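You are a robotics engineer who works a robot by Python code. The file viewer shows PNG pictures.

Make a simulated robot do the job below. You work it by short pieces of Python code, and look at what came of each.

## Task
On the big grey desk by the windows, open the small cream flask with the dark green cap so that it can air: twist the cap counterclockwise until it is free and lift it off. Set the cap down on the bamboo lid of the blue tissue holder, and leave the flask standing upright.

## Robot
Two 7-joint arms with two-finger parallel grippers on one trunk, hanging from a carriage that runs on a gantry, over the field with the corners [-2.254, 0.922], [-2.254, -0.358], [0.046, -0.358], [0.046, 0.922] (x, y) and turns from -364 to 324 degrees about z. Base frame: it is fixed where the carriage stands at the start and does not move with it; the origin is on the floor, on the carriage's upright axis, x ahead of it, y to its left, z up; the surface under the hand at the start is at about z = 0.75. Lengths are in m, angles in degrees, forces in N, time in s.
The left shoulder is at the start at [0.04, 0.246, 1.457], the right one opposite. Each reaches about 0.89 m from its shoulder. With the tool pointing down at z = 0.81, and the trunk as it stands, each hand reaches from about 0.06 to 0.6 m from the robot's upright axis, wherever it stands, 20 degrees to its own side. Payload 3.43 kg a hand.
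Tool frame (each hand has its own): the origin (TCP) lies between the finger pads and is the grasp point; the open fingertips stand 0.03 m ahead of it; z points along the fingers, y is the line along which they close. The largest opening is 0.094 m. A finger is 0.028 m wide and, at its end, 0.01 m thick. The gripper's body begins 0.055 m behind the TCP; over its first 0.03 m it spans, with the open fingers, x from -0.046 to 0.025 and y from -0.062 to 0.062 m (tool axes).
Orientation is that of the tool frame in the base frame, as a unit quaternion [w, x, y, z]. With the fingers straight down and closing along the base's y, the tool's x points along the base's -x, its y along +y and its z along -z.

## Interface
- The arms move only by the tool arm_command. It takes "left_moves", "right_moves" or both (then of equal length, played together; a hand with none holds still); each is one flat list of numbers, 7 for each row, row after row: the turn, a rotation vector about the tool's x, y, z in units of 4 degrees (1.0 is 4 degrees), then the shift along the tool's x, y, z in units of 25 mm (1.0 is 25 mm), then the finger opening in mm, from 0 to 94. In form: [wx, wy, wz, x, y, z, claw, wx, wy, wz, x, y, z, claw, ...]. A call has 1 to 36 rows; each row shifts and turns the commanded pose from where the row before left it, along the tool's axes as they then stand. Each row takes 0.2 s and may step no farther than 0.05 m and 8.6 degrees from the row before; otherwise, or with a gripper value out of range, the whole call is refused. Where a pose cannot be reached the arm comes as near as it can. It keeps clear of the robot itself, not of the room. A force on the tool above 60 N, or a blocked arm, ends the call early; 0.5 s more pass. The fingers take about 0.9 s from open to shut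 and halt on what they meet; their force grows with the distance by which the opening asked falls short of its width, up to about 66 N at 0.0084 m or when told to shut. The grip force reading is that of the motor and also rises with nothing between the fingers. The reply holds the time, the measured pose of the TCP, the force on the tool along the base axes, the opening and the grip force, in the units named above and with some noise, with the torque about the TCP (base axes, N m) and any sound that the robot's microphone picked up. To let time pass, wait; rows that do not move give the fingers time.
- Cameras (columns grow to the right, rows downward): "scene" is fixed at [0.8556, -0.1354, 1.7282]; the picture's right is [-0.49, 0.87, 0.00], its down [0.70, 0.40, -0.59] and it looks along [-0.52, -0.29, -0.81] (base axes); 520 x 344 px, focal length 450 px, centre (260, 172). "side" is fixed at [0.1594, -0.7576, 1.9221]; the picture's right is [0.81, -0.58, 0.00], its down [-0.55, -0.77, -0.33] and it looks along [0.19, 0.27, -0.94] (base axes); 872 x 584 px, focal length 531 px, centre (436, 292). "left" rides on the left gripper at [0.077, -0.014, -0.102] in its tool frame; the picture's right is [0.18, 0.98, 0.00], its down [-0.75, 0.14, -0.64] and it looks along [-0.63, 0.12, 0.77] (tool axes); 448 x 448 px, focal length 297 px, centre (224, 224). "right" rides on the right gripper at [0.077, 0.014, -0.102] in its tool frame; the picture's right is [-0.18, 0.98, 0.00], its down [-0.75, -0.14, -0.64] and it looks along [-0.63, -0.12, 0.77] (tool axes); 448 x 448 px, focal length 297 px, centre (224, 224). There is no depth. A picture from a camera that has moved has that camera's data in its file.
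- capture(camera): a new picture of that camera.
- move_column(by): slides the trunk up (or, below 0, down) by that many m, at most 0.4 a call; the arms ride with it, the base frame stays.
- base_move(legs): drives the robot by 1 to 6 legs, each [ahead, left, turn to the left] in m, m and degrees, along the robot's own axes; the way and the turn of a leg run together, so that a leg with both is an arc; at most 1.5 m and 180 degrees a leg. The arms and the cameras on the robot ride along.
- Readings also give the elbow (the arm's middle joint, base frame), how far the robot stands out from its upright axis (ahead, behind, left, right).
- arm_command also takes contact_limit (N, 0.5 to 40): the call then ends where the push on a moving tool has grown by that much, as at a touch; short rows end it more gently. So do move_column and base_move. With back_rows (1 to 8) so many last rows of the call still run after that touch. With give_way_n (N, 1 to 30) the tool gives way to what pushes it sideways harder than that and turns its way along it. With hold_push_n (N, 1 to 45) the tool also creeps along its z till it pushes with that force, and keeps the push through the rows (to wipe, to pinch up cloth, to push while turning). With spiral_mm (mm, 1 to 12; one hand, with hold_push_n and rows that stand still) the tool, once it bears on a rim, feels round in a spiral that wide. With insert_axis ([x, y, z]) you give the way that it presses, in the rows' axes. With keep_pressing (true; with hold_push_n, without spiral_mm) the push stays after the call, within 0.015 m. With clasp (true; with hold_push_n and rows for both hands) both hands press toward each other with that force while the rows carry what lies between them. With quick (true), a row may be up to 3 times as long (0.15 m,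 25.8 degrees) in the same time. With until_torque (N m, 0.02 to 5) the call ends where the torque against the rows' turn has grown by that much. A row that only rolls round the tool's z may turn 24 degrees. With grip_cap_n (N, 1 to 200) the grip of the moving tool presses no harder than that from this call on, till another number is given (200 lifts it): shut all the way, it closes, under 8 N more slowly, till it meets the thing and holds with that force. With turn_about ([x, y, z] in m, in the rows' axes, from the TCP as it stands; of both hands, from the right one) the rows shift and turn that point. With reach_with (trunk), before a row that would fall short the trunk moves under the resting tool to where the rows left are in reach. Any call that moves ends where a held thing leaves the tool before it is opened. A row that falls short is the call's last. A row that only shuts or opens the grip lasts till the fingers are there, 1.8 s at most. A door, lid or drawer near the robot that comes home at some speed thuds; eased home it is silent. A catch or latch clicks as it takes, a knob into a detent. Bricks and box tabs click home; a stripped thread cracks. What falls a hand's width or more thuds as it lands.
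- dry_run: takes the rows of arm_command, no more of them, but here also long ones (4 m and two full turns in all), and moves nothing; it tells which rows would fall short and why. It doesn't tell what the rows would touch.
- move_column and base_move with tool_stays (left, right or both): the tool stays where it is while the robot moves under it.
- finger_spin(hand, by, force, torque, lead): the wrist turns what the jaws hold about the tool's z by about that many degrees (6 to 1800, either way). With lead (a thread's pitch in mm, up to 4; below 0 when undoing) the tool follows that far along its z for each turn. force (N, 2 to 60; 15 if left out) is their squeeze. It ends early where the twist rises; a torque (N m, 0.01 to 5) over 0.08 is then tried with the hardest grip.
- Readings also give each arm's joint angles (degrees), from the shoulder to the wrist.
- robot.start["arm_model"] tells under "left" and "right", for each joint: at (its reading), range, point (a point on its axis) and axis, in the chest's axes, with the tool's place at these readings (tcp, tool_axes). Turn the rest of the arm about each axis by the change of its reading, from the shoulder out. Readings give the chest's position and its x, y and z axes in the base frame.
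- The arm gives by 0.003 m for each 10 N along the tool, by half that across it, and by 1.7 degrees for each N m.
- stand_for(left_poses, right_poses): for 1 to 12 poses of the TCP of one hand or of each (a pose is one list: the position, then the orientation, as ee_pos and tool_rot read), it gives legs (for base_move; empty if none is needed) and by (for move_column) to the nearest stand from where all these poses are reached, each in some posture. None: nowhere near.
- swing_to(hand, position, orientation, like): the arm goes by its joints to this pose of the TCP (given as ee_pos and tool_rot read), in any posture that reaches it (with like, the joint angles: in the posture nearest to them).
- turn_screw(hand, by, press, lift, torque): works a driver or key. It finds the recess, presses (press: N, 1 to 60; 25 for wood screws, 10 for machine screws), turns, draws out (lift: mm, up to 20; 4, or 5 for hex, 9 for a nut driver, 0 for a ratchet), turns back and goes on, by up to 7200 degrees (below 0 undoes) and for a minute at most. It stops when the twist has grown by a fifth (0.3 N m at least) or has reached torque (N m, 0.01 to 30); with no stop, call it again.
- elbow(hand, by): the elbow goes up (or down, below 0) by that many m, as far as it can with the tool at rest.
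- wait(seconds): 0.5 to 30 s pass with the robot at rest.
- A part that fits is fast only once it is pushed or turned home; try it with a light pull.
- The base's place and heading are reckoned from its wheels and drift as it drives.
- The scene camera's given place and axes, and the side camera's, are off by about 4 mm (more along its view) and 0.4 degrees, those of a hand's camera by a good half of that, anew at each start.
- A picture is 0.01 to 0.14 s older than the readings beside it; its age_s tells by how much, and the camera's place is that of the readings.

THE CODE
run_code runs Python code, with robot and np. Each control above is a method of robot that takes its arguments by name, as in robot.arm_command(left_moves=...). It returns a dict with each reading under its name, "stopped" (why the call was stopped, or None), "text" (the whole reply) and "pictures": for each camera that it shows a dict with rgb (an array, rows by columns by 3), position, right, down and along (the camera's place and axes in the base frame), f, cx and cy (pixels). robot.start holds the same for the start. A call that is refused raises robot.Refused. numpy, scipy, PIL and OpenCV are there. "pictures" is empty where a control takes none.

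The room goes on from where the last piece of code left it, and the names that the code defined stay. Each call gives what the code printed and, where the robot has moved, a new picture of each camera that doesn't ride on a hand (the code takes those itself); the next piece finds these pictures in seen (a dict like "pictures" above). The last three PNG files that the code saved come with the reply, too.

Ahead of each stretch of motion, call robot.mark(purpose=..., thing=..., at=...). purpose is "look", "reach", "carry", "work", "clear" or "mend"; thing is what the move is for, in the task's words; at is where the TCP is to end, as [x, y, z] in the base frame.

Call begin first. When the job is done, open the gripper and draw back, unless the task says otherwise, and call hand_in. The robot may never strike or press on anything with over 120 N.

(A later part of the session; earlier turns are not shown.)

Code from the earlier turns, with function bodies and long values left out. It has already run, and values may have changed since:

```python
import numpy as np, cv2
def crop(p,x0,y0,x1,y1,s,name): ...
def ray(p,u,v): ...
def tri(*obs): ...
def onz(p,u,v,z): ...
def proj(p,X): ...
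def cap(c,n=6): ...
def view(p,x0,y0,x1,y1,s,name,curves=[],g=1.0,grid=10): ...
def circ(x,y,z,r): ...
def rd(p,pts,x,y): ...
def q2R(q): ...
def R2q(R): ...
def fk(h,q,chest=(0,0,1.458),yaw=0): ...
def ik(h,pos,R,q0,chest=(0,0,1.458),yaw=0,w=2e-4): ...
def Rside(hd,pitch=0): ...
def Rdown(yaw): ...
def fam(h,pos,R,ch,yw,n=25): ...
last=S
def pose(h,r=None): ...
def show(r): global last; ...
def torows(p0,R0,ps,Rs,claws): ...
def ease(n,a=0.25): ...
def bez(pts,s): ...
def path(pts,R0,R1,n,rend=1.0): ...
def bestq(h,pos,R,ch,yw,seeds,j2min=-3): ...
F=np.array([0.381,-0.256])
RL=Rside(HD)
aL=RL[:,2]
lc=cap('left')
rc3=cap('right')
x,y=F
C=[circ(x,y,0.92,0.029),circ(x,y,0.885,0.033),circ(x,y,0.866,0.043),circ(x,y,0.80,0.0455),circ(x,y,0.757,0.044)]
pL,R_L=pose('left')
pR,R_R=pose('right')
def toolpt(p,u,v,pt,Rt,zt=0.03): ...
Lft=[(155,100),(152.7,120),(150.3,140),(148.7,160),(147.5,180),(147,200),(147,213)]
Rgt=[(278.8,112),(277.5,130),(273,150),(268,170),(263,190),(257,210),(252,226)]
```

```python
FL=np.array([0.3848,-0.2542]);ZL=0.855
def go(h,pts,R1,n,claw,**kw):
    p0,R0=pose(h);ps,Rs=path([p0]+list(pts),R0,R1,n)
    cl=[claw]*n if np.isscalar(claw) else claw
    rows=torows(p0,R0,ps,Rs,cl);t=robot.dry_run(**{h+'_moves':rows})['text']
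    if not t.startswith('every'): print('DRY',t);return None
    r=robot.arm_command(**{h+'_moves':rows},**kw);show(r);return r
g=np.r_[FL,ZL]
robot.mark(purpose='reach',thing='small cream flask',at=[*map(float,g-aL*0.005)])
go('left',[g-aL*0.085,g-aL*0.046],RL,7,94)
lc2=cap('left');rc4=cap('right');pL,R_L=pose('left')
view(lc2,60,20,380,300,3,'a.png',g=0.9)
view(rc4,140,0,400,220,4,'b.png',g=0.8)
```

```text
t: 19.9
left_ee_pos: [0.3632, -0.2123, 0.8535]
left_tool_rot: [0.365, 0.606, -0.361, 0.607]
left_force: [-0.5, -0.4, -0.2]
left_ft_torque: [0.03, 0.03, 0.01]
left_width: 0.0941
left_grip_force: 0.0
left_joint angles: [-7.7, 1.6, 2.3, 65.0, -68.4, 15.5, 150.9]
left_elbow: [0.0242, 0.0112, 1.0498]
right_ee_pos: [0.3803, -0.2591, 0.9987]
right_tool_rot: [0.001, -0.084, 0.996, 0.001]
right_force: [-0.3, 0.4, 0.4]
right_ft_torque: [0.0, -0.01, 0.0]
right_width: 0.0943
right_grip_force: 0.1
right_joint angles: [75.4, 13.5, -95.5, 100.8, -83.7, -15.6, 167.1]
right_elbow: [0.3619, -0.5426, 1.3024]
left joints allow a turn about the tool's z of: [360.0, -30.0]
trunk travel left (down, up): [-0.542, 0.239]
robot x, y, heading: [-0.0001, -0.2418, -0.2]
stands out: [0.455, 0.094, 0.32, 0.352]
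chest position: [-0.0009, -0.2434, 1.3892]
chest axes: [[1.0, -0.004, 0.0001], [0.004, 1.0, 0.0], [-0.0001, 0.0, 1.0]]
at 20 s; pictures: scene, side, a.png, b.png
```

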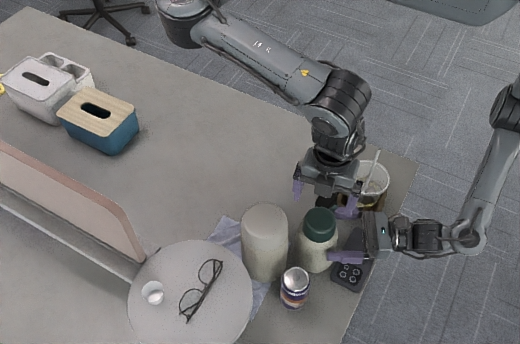

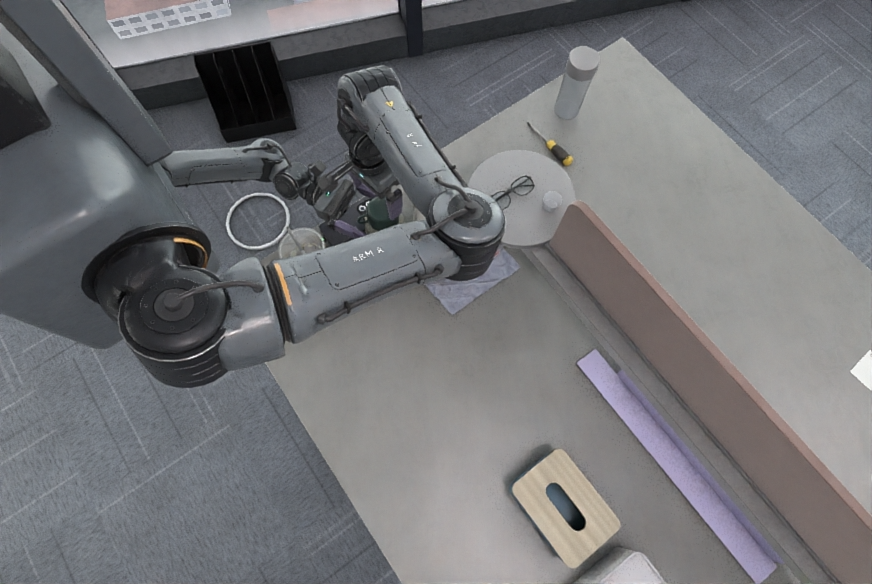

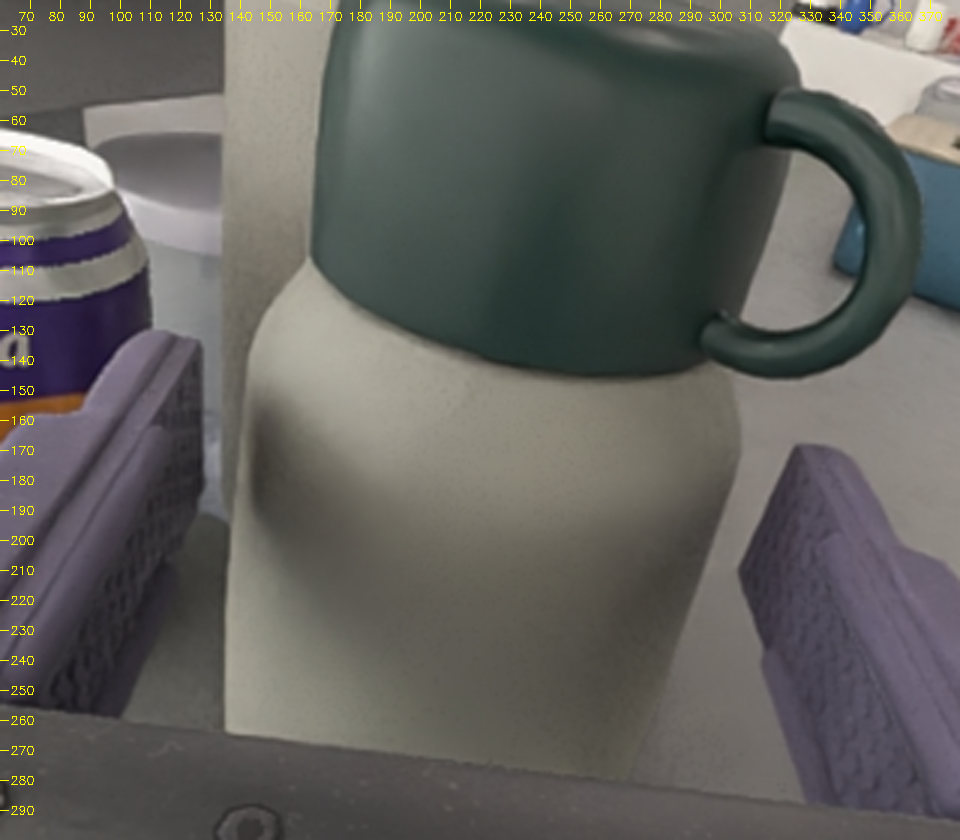

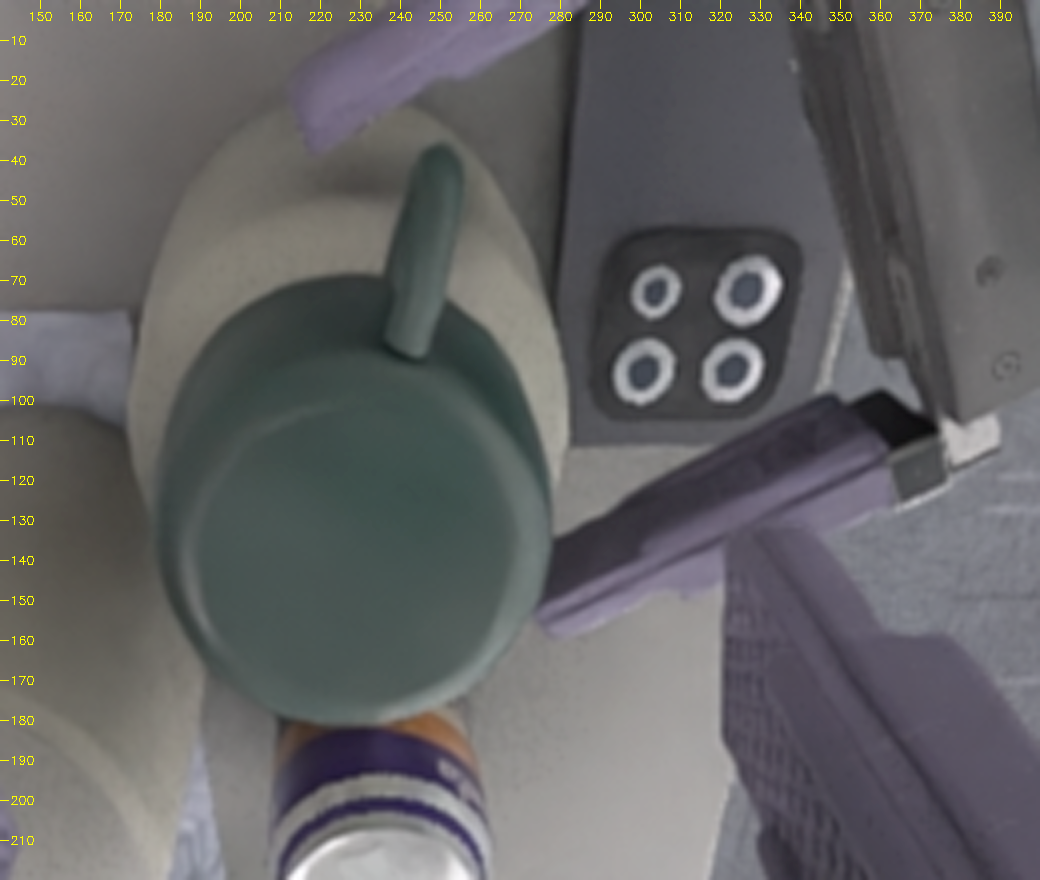

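```python
pL,R_L=pose('left')
print(rd(lc2,[(142,150),(139.5,180),(136.5,205),(135,240)],*FL),rd(lc2,[(306.5,165),(301,192),(294,212),(284,242)],*FL))
rows=[]
for s in [0.005,0.008,0.008,0.008,0.007,0.005]: rows+=[0,0,0,0,0,s/0.025,94]
show(robot.arm_command(left_moves=rows,contact_limit=3))
if not last['stopped']:
    show(robot.arm_command(left_moves=[0,0,0,0,0,0,70]+[0,0,0,0,0,0,70]*2))
lc3=cap('left');rc5=cap('right')
view(lc3,0,0,448,448,2,'a.png',g=0.9,grid=50)
view(rc5,140,0,400,220,4,'b.png',g=0.8)
```

```text
[(0.0434, 0.855), (0.0445, 0.838), (0.046, 0.821), (0.0468, 0.793)] [(-0.0425, 0.867), (-0.0452, 0.852), (-0.0459, 0.839), (-0.0475, 0.817)]
t: 21.9
left_ee_pos: [0.3836, -0.2498, 0.8551]
left_tool_rot: [0.364, 0.607, -0.362, 0.607]
left_force: [-0.4, -0.7, -0.4]
left_ft_torque: [-0.02, -0.01, -0.03]
left_width: 0.0941
left_grip_force: 0.0
left_joint angles: [-4.5, -1.4, 0.2, 61.8, -65.3, 13.8, 150.1]
left_elbow: [0.045, -0.0058, 1.0497]
right_ee_pos: [0.3803, -0.2592, 0.9987]
right_tool_rot: [0.001, -0.084, 0.996, 0.001]
right_force: [-0.3, 0.1, -0.7]
right_ft_torque: [0.03, 0.01, 0.01]
right_width: 0.0943
right_grip_force: 0.0
right_joint angles: [75.4, 13.5, -95.5, 100.8, -83.7, -15.7, 167.1]
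right_elbow: [0.3619, -0.5426, 1.3024]
left joints allow a turn about the tool's z of: [360.0, -30.0]
trunk travel left (down, up): [-0.542, 0.239]
robot x, y, heading: [-0.0001, -0.2419, -0.2]
stands out: [0.455, 0.094, 0.305, 0.352]
chest position: [-0.0009, -0.2435, 1.3892]
chest axes: [[1.0, -0.004, 0.0001], [0.004, 1.0, 0.0], [-0.0001, 0.0, 1.0]]
t: 23.1
left_ee_pos: [0.3832, -0.25, 0.855]
left_tool_rot: [0.365, 0.606, -0.362, 0.607]
left_force: [-1.4, 0.0, 1.0]
left_mean force: [0.1, -0.19, -0.23]
left_ft_torque: [0.0, -0.01, -0.03]
left_width: 0.091
left_grip_force: 65.7
left_joint angles: [-4.5, -1.4, 0.2, 61.8, -65.3, 13.8, 150.0]
left_elbow: [0.045, -0.0058, 1.0497]
right_ee_pos: [0.3801, -0.2593, 0.9986]
right_tool_rot: [0.001, -0.084, 0.996, 0.001]
right_force: [-0.1, 0.0, -1.0]
right_mean force: [0.01, -0.05, -0.15]
right_ft_torque: [0.0, 0.0, 0.01]
right_width: 0.0943
right_grip_force: 0.1
right_joint angles: [75.4, 13.5, -95.5, 100.8, -83.7, -15.6, 167.1]
right_elbow: [0.3619, -0.5426, 1.3024]
left joints allow a turn about the tool's z of: [360.0, -30.0]
trunk travel left (down, up): [-0.542, 0.239]
robot x, y, heading: [-0.0001, -0.2419, -0.2]
stands out: [0.455, 0.094, 0.305, 0.352]
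chest position: [-0.0011, -0.2435, 1.3892]
chest axes: [[1.0, -0.0041, -0.0001], [0.0041, 1.0, -0.0001], [0.0001, 0.0001, 1.0]]
at 23 s; pictures: scene, side, a.png, b.png
```

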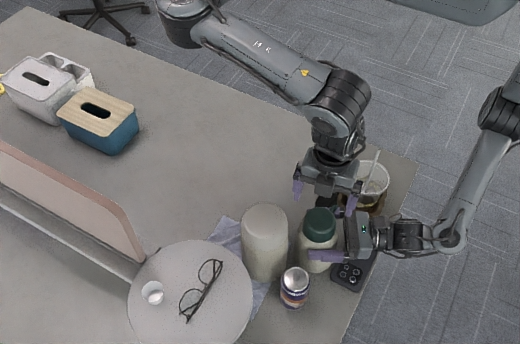

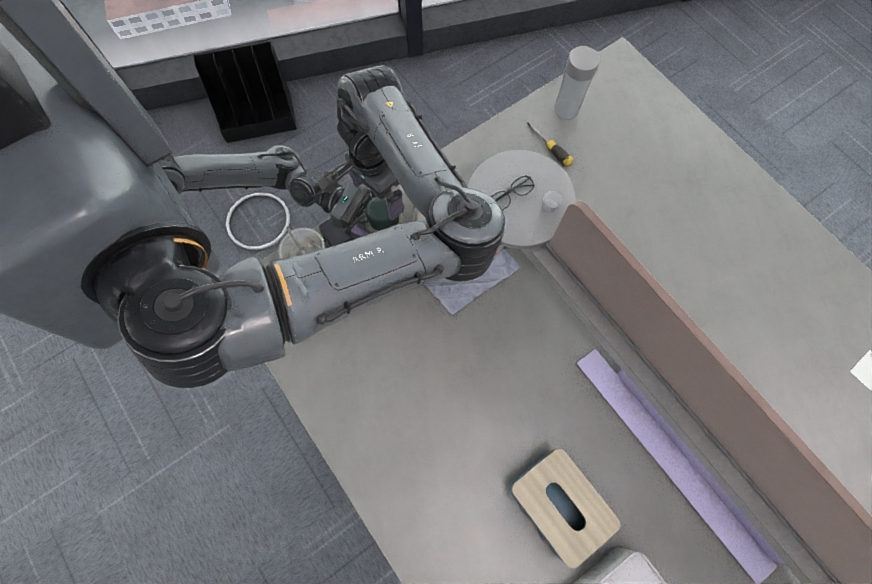

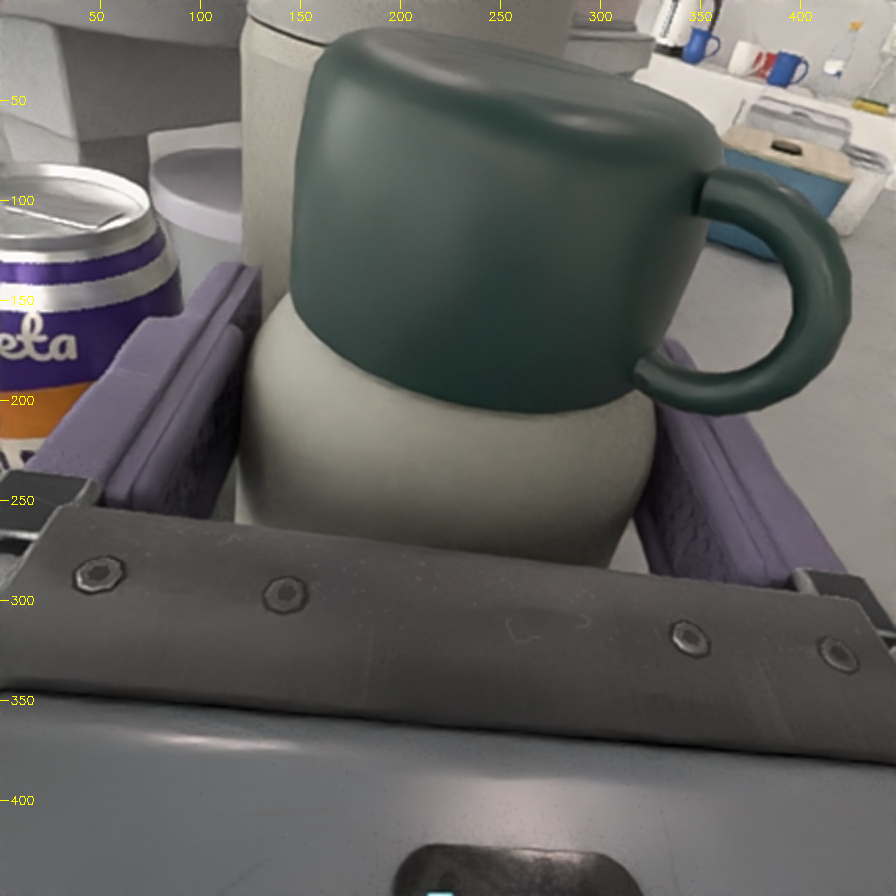

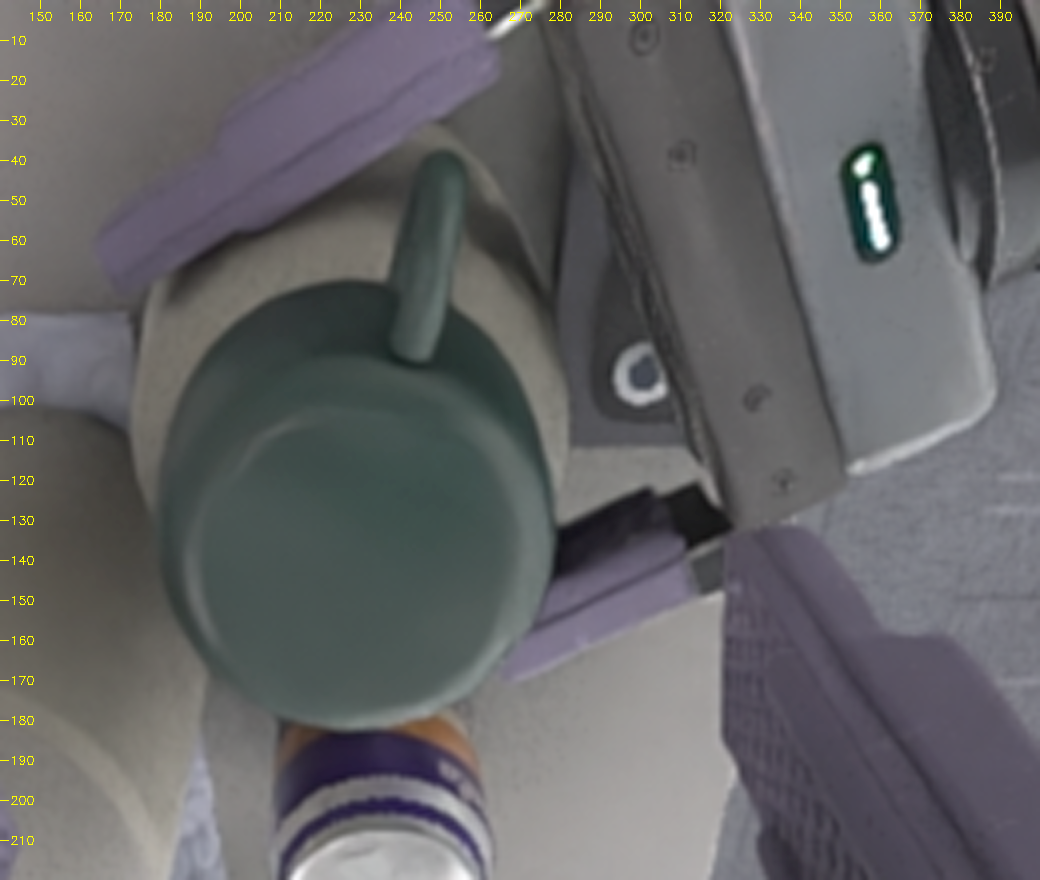

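```python
pR,R_R=pose('right');pL,R_L=pose('left')
for xy in [(0.383,-0.256),(0.3845,-0.2545)]:
    print(xy,'L cap sides',rd(lc3,[(152,55),(147.5,95),(145,138)],*xy),rd(lc3,[(361,80),(349,125),(334,165)],*xy))
print('R bottom near',onz(rc5,228,70.3,0.881),'far',onz(rc5,229,182.5,0.917),'left',onz(rc5,179.5,130,0.912),'right',onz(rc5,278.3,133,0.912))
print('loop',tri((rc5,251,38),(lc3,425,145)),'loop root',tri((rc5,243,89),(lc3,352,88)))
x,y=0.383,-0.2555
C=[circ(x,y,0.922,0.026),circ(x,y,0.914,0.032),circ(x,y,0.881,0.034)]
view(rc5,150,10,310,200,5,'a.png',C,g=0.7)
x,y=0.3845,-0.2545
C=[circ(x,y,0.922,0.026),circ(x,y,0.914,0.032),circ(x,y,0.881,0.034)]
view(lc3,100,0,448,260,3,'b.png',C,g=0.8)
FR=np.array([0.384,-0.256])
ps,Rs=path([pR,[*FR,0.97],[*FR,0.917]],R_R,Rdown(10),8)
rows=torows(pR,R_R,ps,Rs,[84]*8)
tw=[0,0,-2,0,0,0,84]*1
print(robot.dry_run(right_moves=rows+[0,0,-5,0,0,0,68]*16)['text'])
```

```text
(0.383, -0.256) L cap sides [(0.0355, 0.909), (0.0366, 0.898), (0.0371, 0.883)] [(-0.0303, 0.916), (-0.0327, 0.903), (-0.0338, 0.889)]
(0.3845, -0.2545) L cap sides [(0.0334, 0.909), (0.0345, 0.898), (0.035, 0.883)] [(-0.0319, 0.916), (-0.0342, 0.903), (-0.0353, 0.89)]
R bottom near [ 0.3494 -0.256   0.881 ] far [ 0.4149 -0.2562  0.917 ] left [ 0.3775 -0.2883  0.912 ] right [ 0.3806 -0.2236  0.912 ]
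loop (array([ 0.3289, -0.2438,  0.9077]), [0.0015, 0.0015]) loop root (array([ 0.3529, -0.2476,  0.9146]), [0.0007, 0.0007])
every row is in reach
at 23 s; pictures: scene, side, a.png, b.png
```

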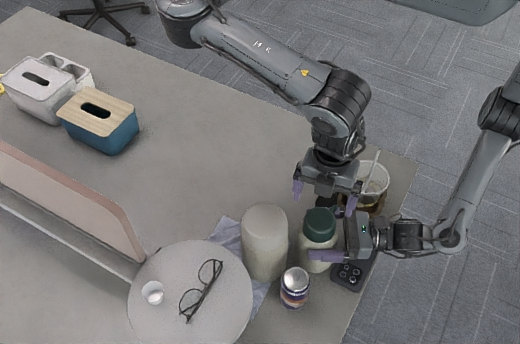

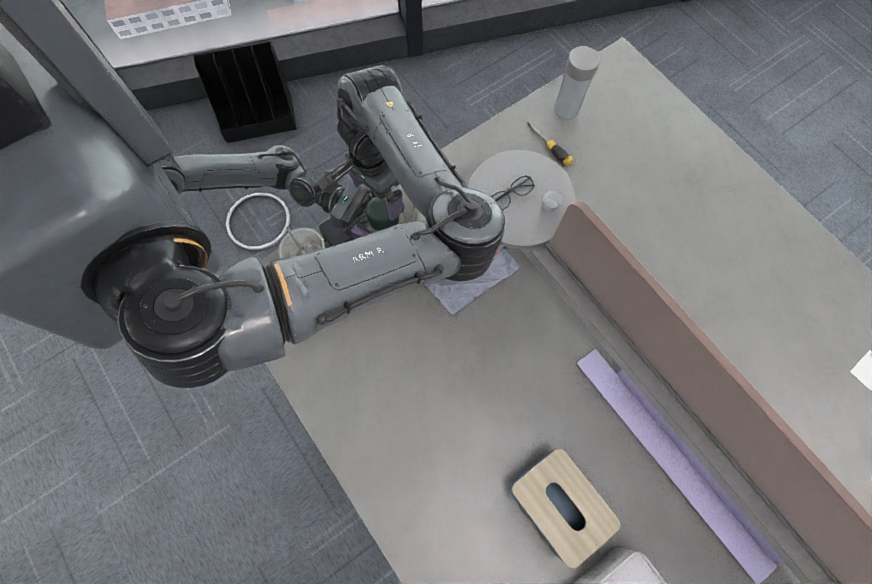

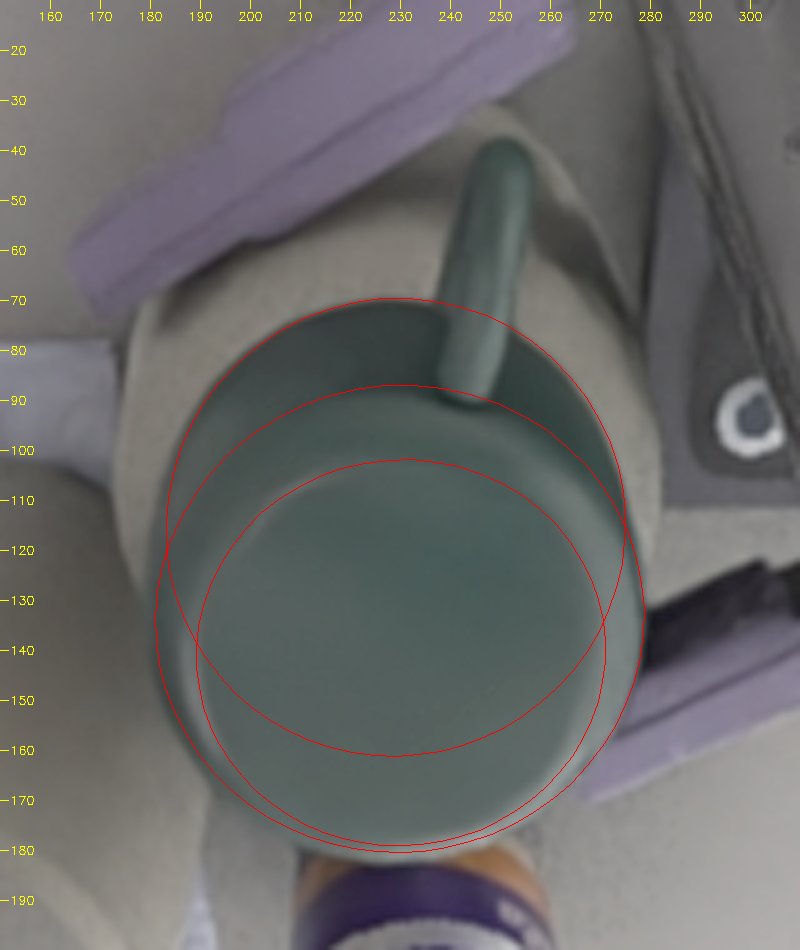

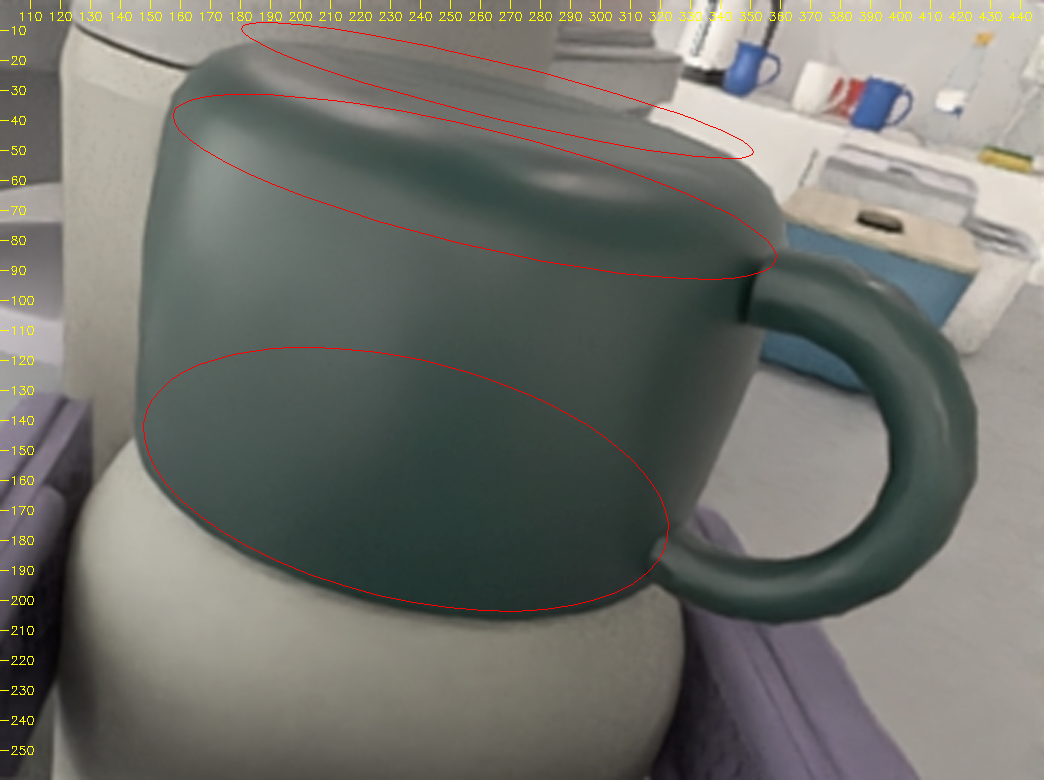

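```python
FR=np.array([0.385,-0.2555]);ZR=0.917
robot.mark(purpose='reach',thing='dark green cap',at=[*map(float,FR),ZR])
go('right',[[*FR,0.975],[*FR,0.96],[*FR,ZR]],Rdown(10),9,[90,87,84,84,84,84,84,84,84])
rc6=cap('right');lc4=cap('left');pR,R_R=pose('right')
x,y=0.3835,-0.256
C=[circ(x,y,0.921,0.026),circ(x,y,0.914,0.032),circ(x,y,0.881,0.034)]
view(rc6,0,0,448,448,2,'a.png',C,g=0.7,grid=50)
view(lc4,0,0,448,448,2,'b.png',g=0.8,grid=50)
```

```text
t: 25.4
left_ee_pos: [0.3834, -0.2499, 0.855]
left_tool_rot: [0.366, 0.606, -0.362, 0.607]
left_force: [-0.8, 0.0, 0.0]
left_ft_torque: [0.0, 0.01, -0.06]
left_width: 0.091
left_grip_force: 66.2
left_joint angles: [-4.4, -1.4, 0.1, 61.5, -65.3, 13.9, 149.9]
left_elbow: [0.0461, -0.0064, 1.0504]
right_ee_pos: [0.3837, -0.2548, 0.9172]
right_tool_rot: [0.0, -0.089, 0.996, 0.001]
right_force: [-0.1, 0.8, 0.7]
right_ft_torque: [-0.04, 0.01, -0.01]
right_width: 0.0838
right_grip_force: 0.0
right_joint angles: [73.5, 9.8, -107.5, 91.0, -69.8, -16.5, 160.2]
right_elbow: [0.3595, -0.5195, 1.2848]
right joints allow a turn about the tool's z of: [20.0, -350.0]
trunk travel left (down, up): [-0.542, 0.239]
robot x, y, heading: [-0.0001, -0.2419, -0.2]
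stands out: [0.463, 0.094, 0.305, 0.344]
chest position: [-0.0, -0.2448, 1.3894]
chest axes: [[1.0, -0.004, 0.0], [0.004, 1.0, 0.0], [0.0, 0.0, 1.0]]
at 25 s; pictures: scene, side, a.png, b.png
```

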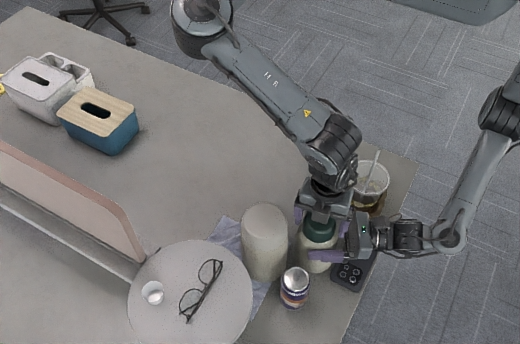

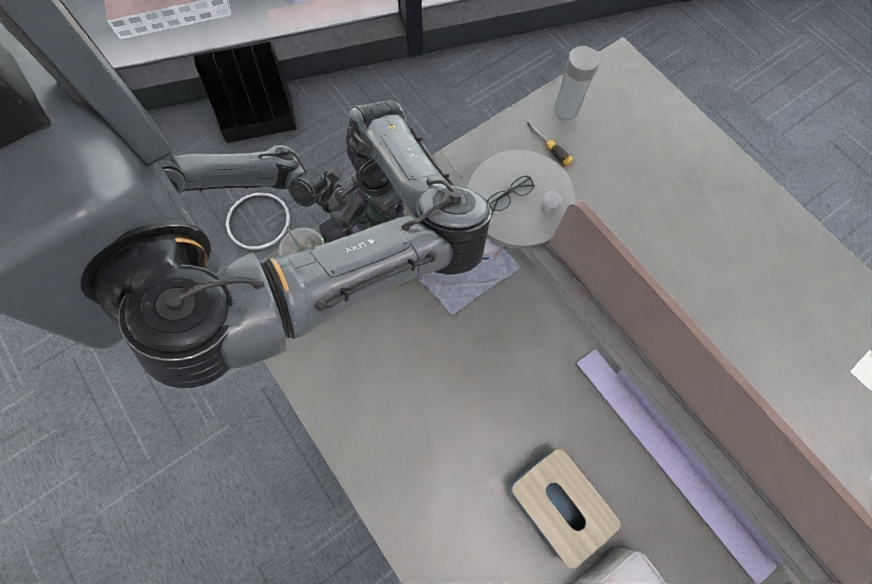

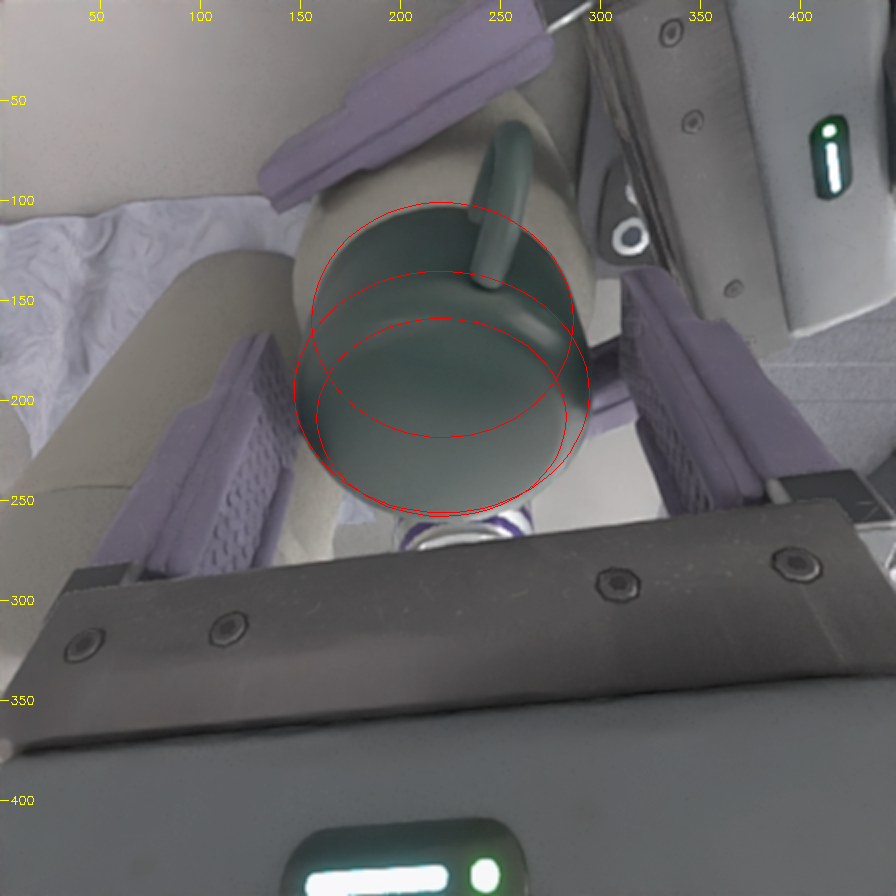

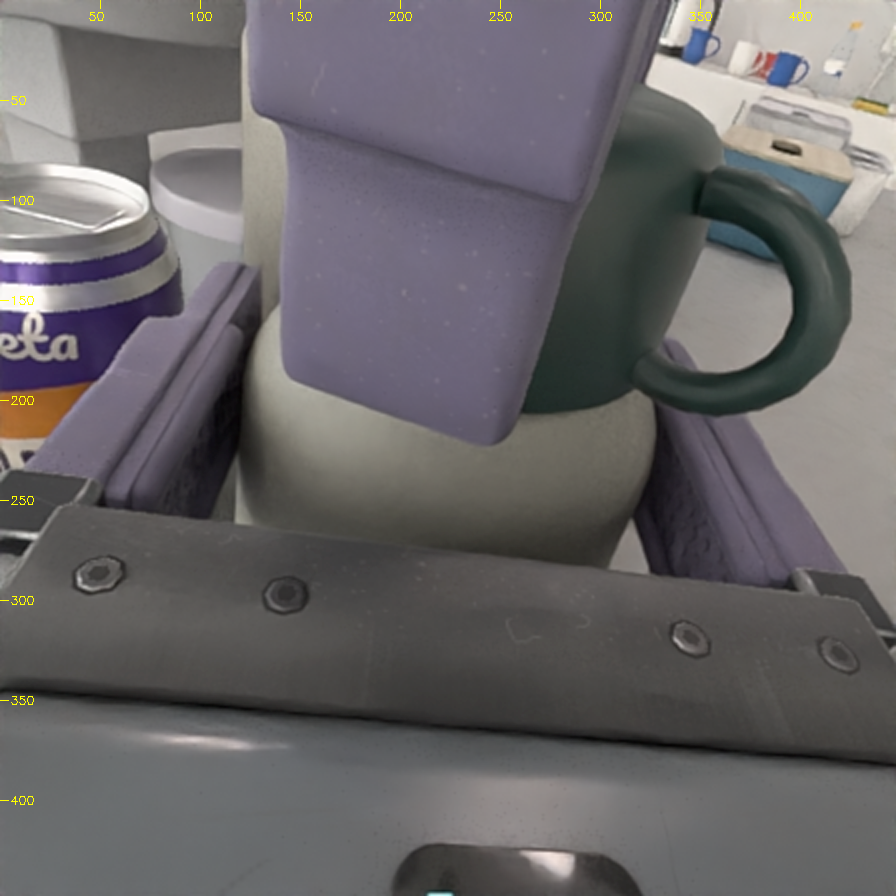

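```python
def brief(r):
    global last;last=r
    print('t',r['t'],'stopped',r['stopped'])
    for h in('left','right'):
        p,R=pose(h);print(' ',h,p,'F',r[h+'_force'],r.get(h+'_mean force'),'T',r[h+'_ft_torque'],'w',r[h+'_width'],r[h+'_grip_force'],'j7',r[h+'_joint angles'][6])
    ks=[l for l in r['text'].split('\n') if not l.startswith(('left_','right_','t:','trunk','robot x','stands','chest'))];print('  ',ks)
brief(robot.arm_command(right_moves=[0,0,0,-0.0015/.025,-0.0007/.025,0,78, 0,0,0,0,0,0,50, 0,0,0,0,0,0,50, 0,0,0,0,0,0,50]))
f=np.array(last['right_force'])
if np.linalg.norm(f)<12:
    robot.mark(purpose='work',thing='dark green cap',at=[*map(float,FR),ZR+0.003])
    rows=[]
    for a in [2,3,4,5,6,8,8,6]: rows+=[0,0,-a/4,0,0,-(a/360*0.003)/0.025,50]
    brief(robot.arm_command(right_moves=rows,until_torque=3.0))
rc7=cap('right',3);lc5=cap('left',3)
view(rc7,0,0,448,448,2,'a.png',g=0.7,grid=50)
view(lc5,0,0,448,448,2,'b.png',g=0.8,grid=50)
```

```text
t 26.7 stopped None
  left [ 0.3834 -0.2498  0.855 ] F [-1.1, 0.6, -0.4] [0.08, 0.0, 0.02] T [0.07, 0.02, -0.07] w 0.091 65.6 j7 149.9
  right [ 0.3862 -0.2566  0.9173] F [0.1, -0.4, 0.8] [0.46, -0.06, -0.09] T [-0.06, -0.03, -0.04] w 0.067 66.3 j7 159.8
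   ["right joints allow a turn about the tool's z of: [20.0, -350.0]"]
t 29.2 stopped None
  left [ 0.3832 -0.249   0.8555] F [-0.6, 0.7, 1.8] None T [-0.06, 0.06, 0.04] w 0.091 65.9 j7 150.2
  right [ 0.3859 -0.2564  0.9178] F [-0.8, -1.6, 1.1] None T [0.02, 0.02, 0.01] w 0.067 66.2 j7 121.4
   ["right joints allow a turn about the tool's z of: [60.0, -310.0]"]
at 29 s; pictures: scene, side, a.png, b.png
```

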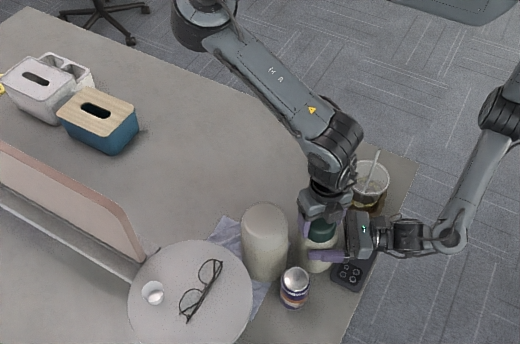

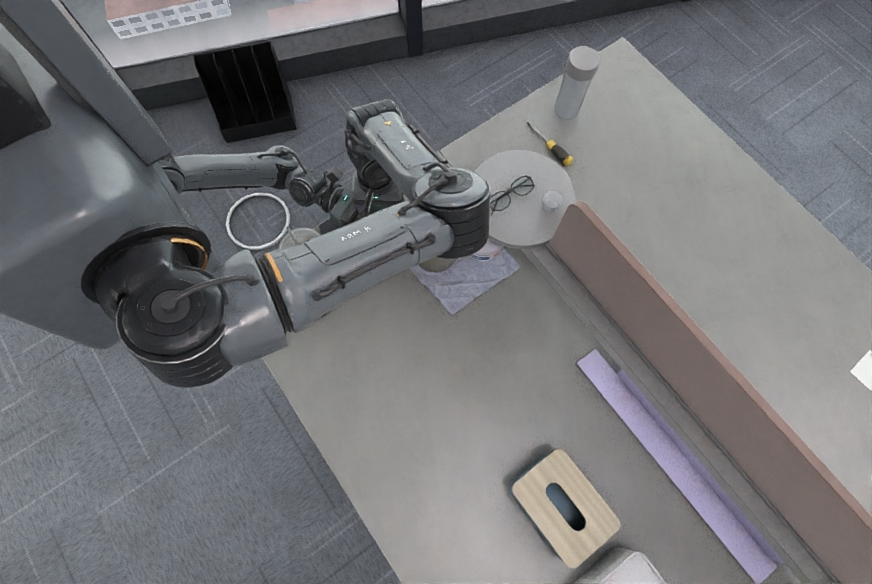

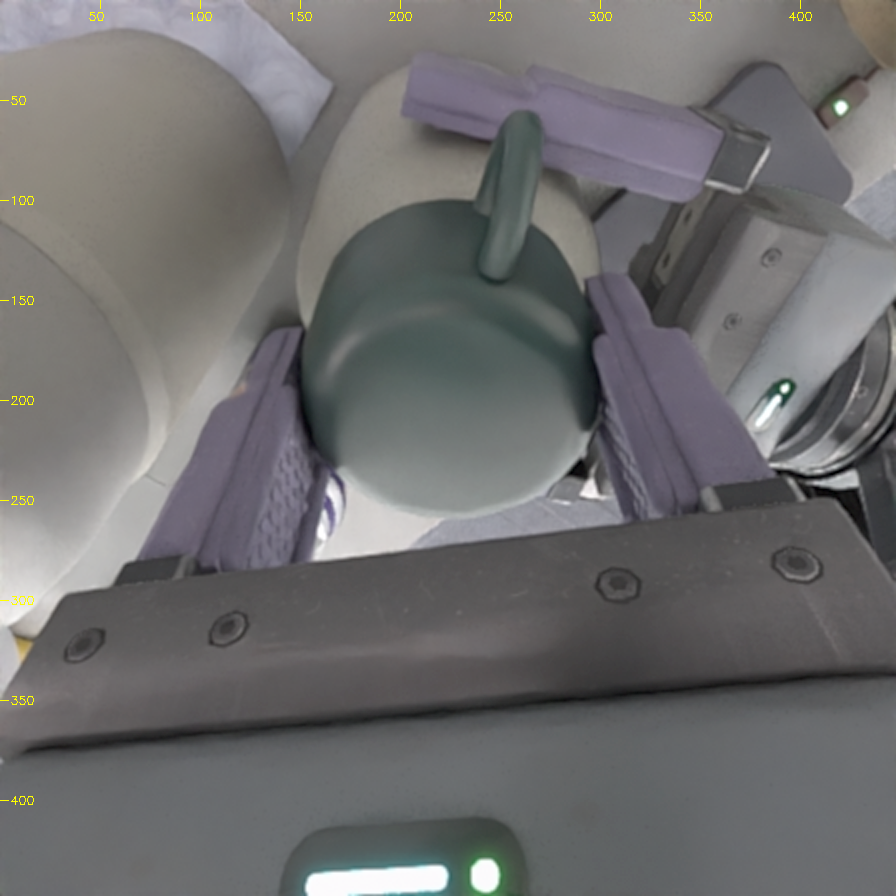

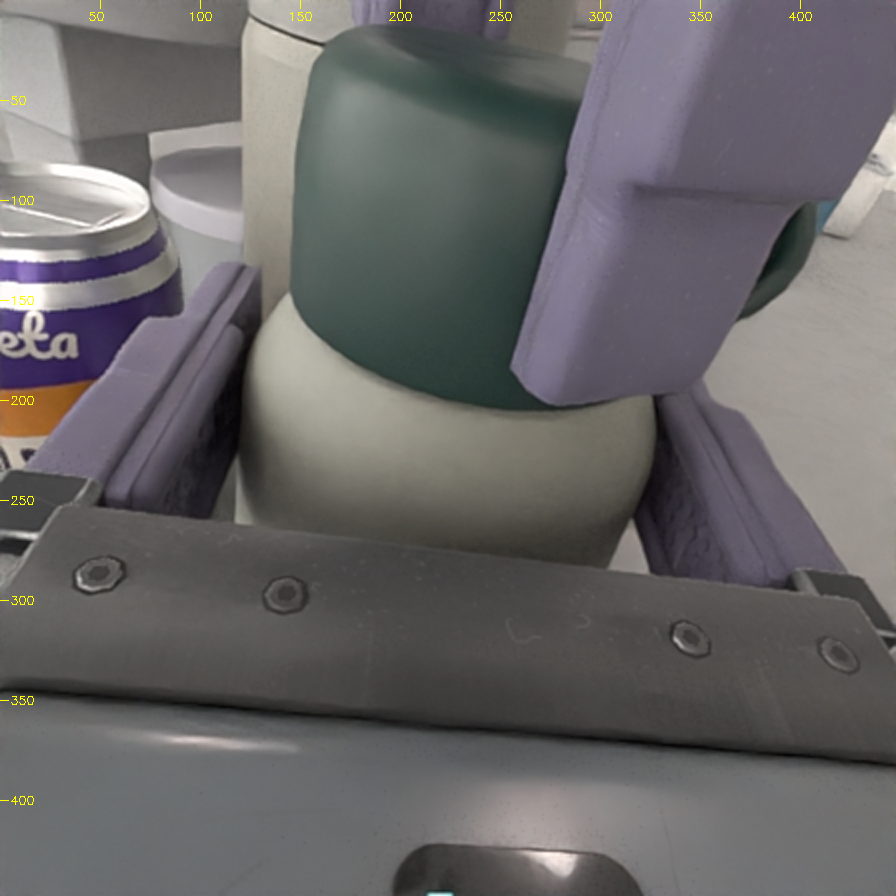

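```python
def twist(total,step,pitch=0.0035):
    n=int(np.ceil(total/step))+1
    a=np.ones(n);a[0]=a[-1]=0.5;a*=total/a.sum()
    rows=[]
    for d in a: rows+=[0,0,float(-d/4),0,0,float(-(d/360*pitch)/0.025),50]
    return rows
rows=twist(284,15);print(robot.dry_run(right_moves=rows)['text'])
try:
    brief(robot.arm_command(right_moves=rows,until_torque=1.0))
except robot.Refused as e:
    print('refused',e)
    brief(robot.arm_command(right_moves=twist(284,8.4),until_torque=1.0))
rc8=cap('right',3);lc6=cap('left',3)
view(rc8,0,0,448,448,2,'a.png',g=0.7,grid=50)
view(lc6,0,0,448,448,2,'b.png',g=0.8,grid=50)
```

```text
every row is in reach
t 33.5 stopped None
  left [ 0.3836 -0.2491  0.8555] F [-1.3, 1.6, 0.6] None T [0.03, -0.04, 0.14] w 0.091 65.5 j7 150.7
  right [ 0.3861 -0.2548  0.9209] F [-2.6, -1.7, 8.0] None T [-0.05, -0.07, -0.08] w 0.067 66.1 j7 -153.1
   ["right joints allow a turn about the tool's z of: [340.0, -30.0]"]
at 34 s; pictures: scene, side, a.png, b.png
```

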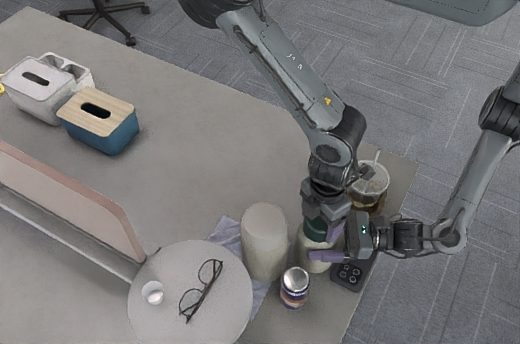

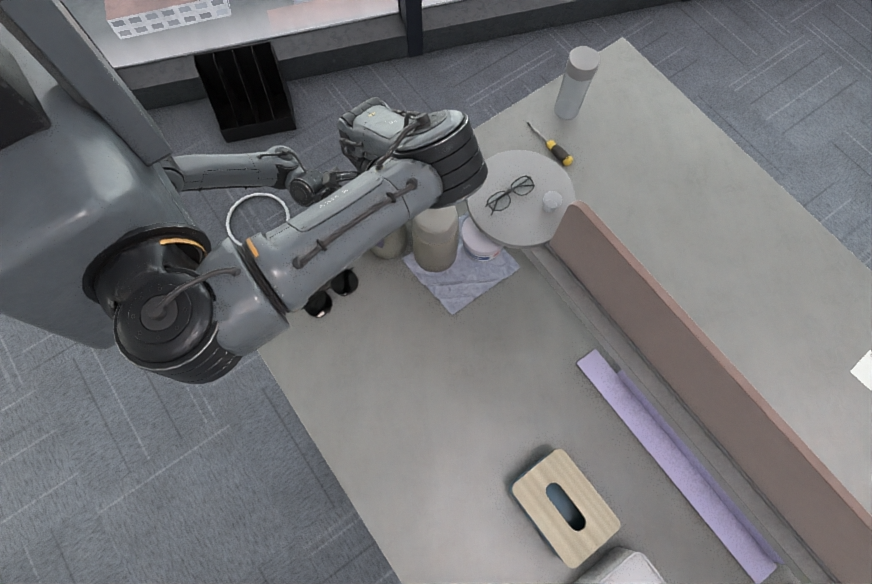

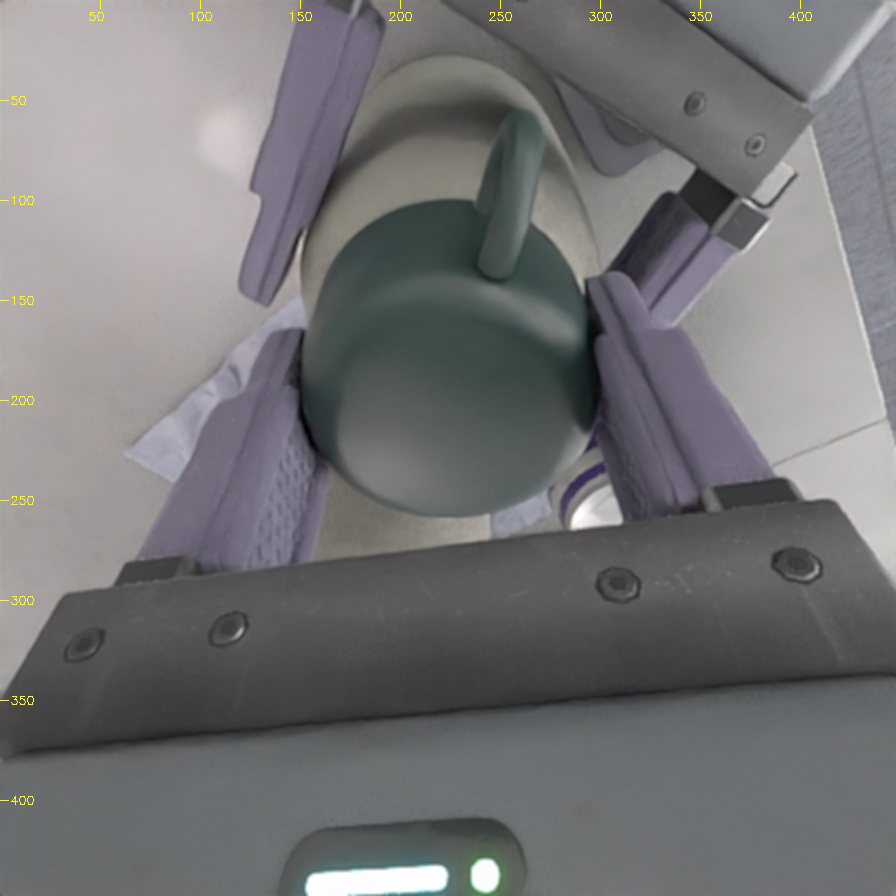

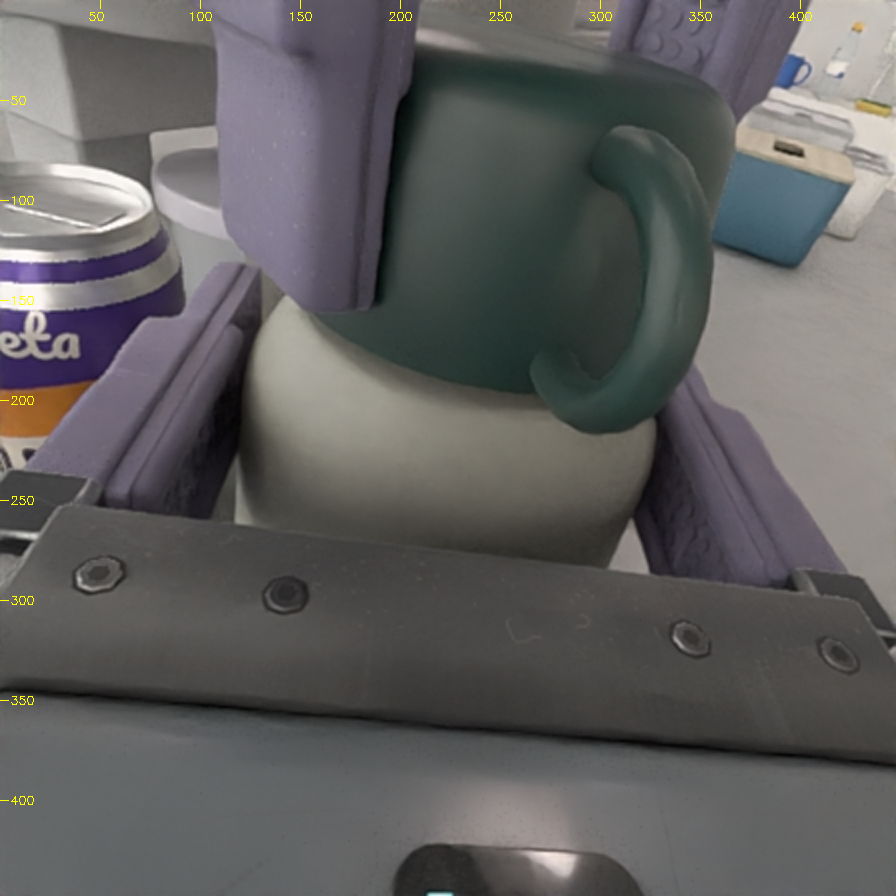

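```python
rows=[0,0,-1.5,0,0,-0.0018/.025,50, 0,0,-1.5,0,0,-0.0018/.025,50, 0,0,0,0,0,-0.0014/.025,50]+[0,0,0,0,0,0,50]*2
brief(robot.arm_command(right_moves=rows))
lc7=cap('left',3)
view(lc7,0,0,448,448,2,'b.png',g=0.8,grid=50)
```

```text
t 34.6 stopped None
  left [ 0.3841 -0.2495  0.8553] F [0.9, 1.1, 3.2] [1.01, 1.02, 3.37] T [-0.07, 0.12, 0.02] w 0.091 66.3 j7 150.9
  right [ 0.3858 -0.2548  0.922 ] F [-1.3, -1.8, -7.5] [-0.78, -1.53, -6.7] T [-0.08, -0.04, -0.02] w 0.067 66.2 j7 -163.4
   ["right joints allow a turn about the tool's z of: [350.0, -20.0]"]
at 35 s; pictures: scene, side, b.png
```

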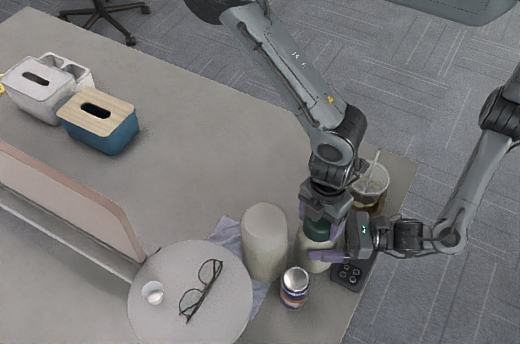

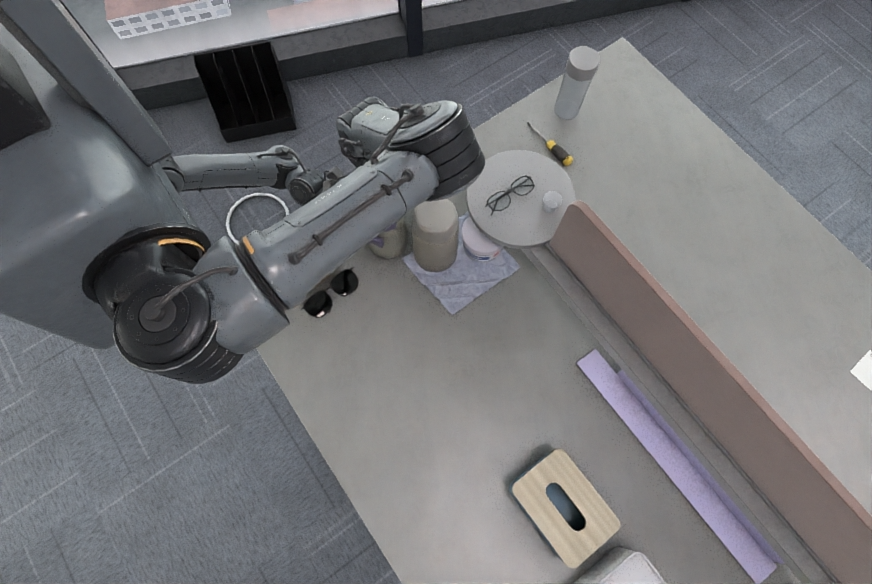

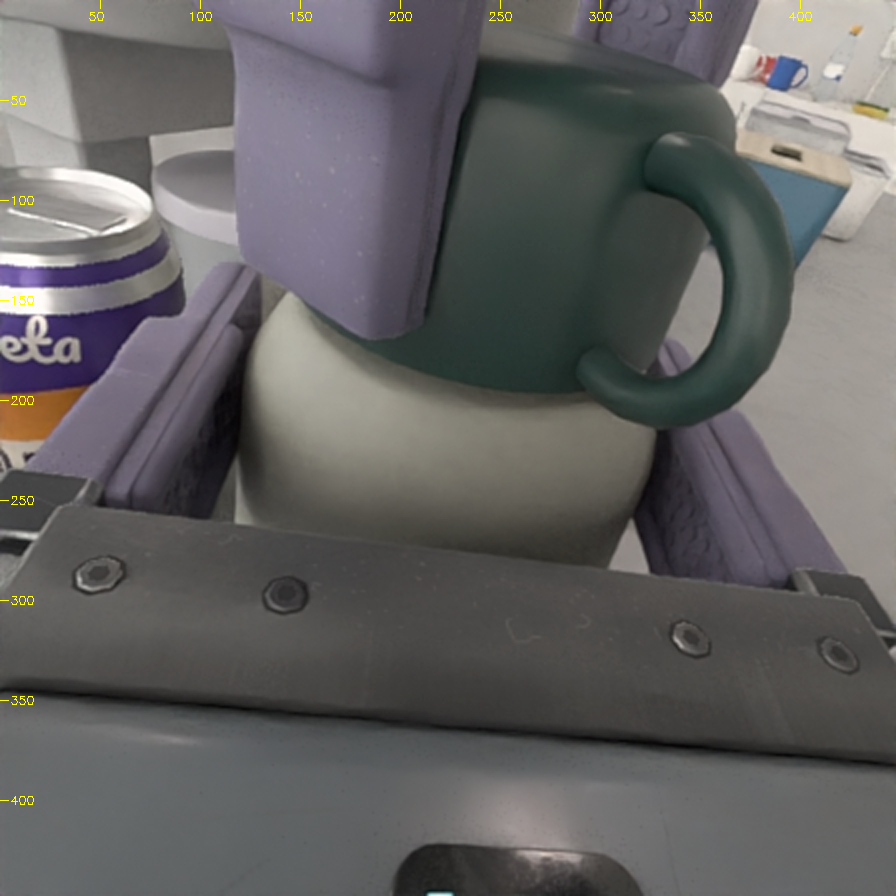

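```python
pR,R_R=pose('right')
yaw_now=np.degrees(np.arctan2(-R_R[1,0],-R_R[0,0]));print('yaw',yaw_now)
back=(yaw_now%360)-7
# (turn deg, dz mm up)
steps=[(0,0),(4,9),(12,14),(20,12),(23,5)]
rest=back-sum(a for a,_ in steps)-(14+5)
k=int(np.ceil(rest/23));steps+=[(rest/k,0)]*k+[(14,0),(5,-8),(0,-14),(0,-13),(0,-8)]
rows=[]
for a,dz in steps: rows+=[0,0,float(a/4),0,0,float(-dz/25),78]
print(len(steps),back,sum(d for _,d in steps),robot.dry_run(right_moves=rows)['text'])
```

```text
yaw -12.06012978428184
22 340.93987021571814 -3 every row is in reach
at 35 s; pictures: scene, side
```

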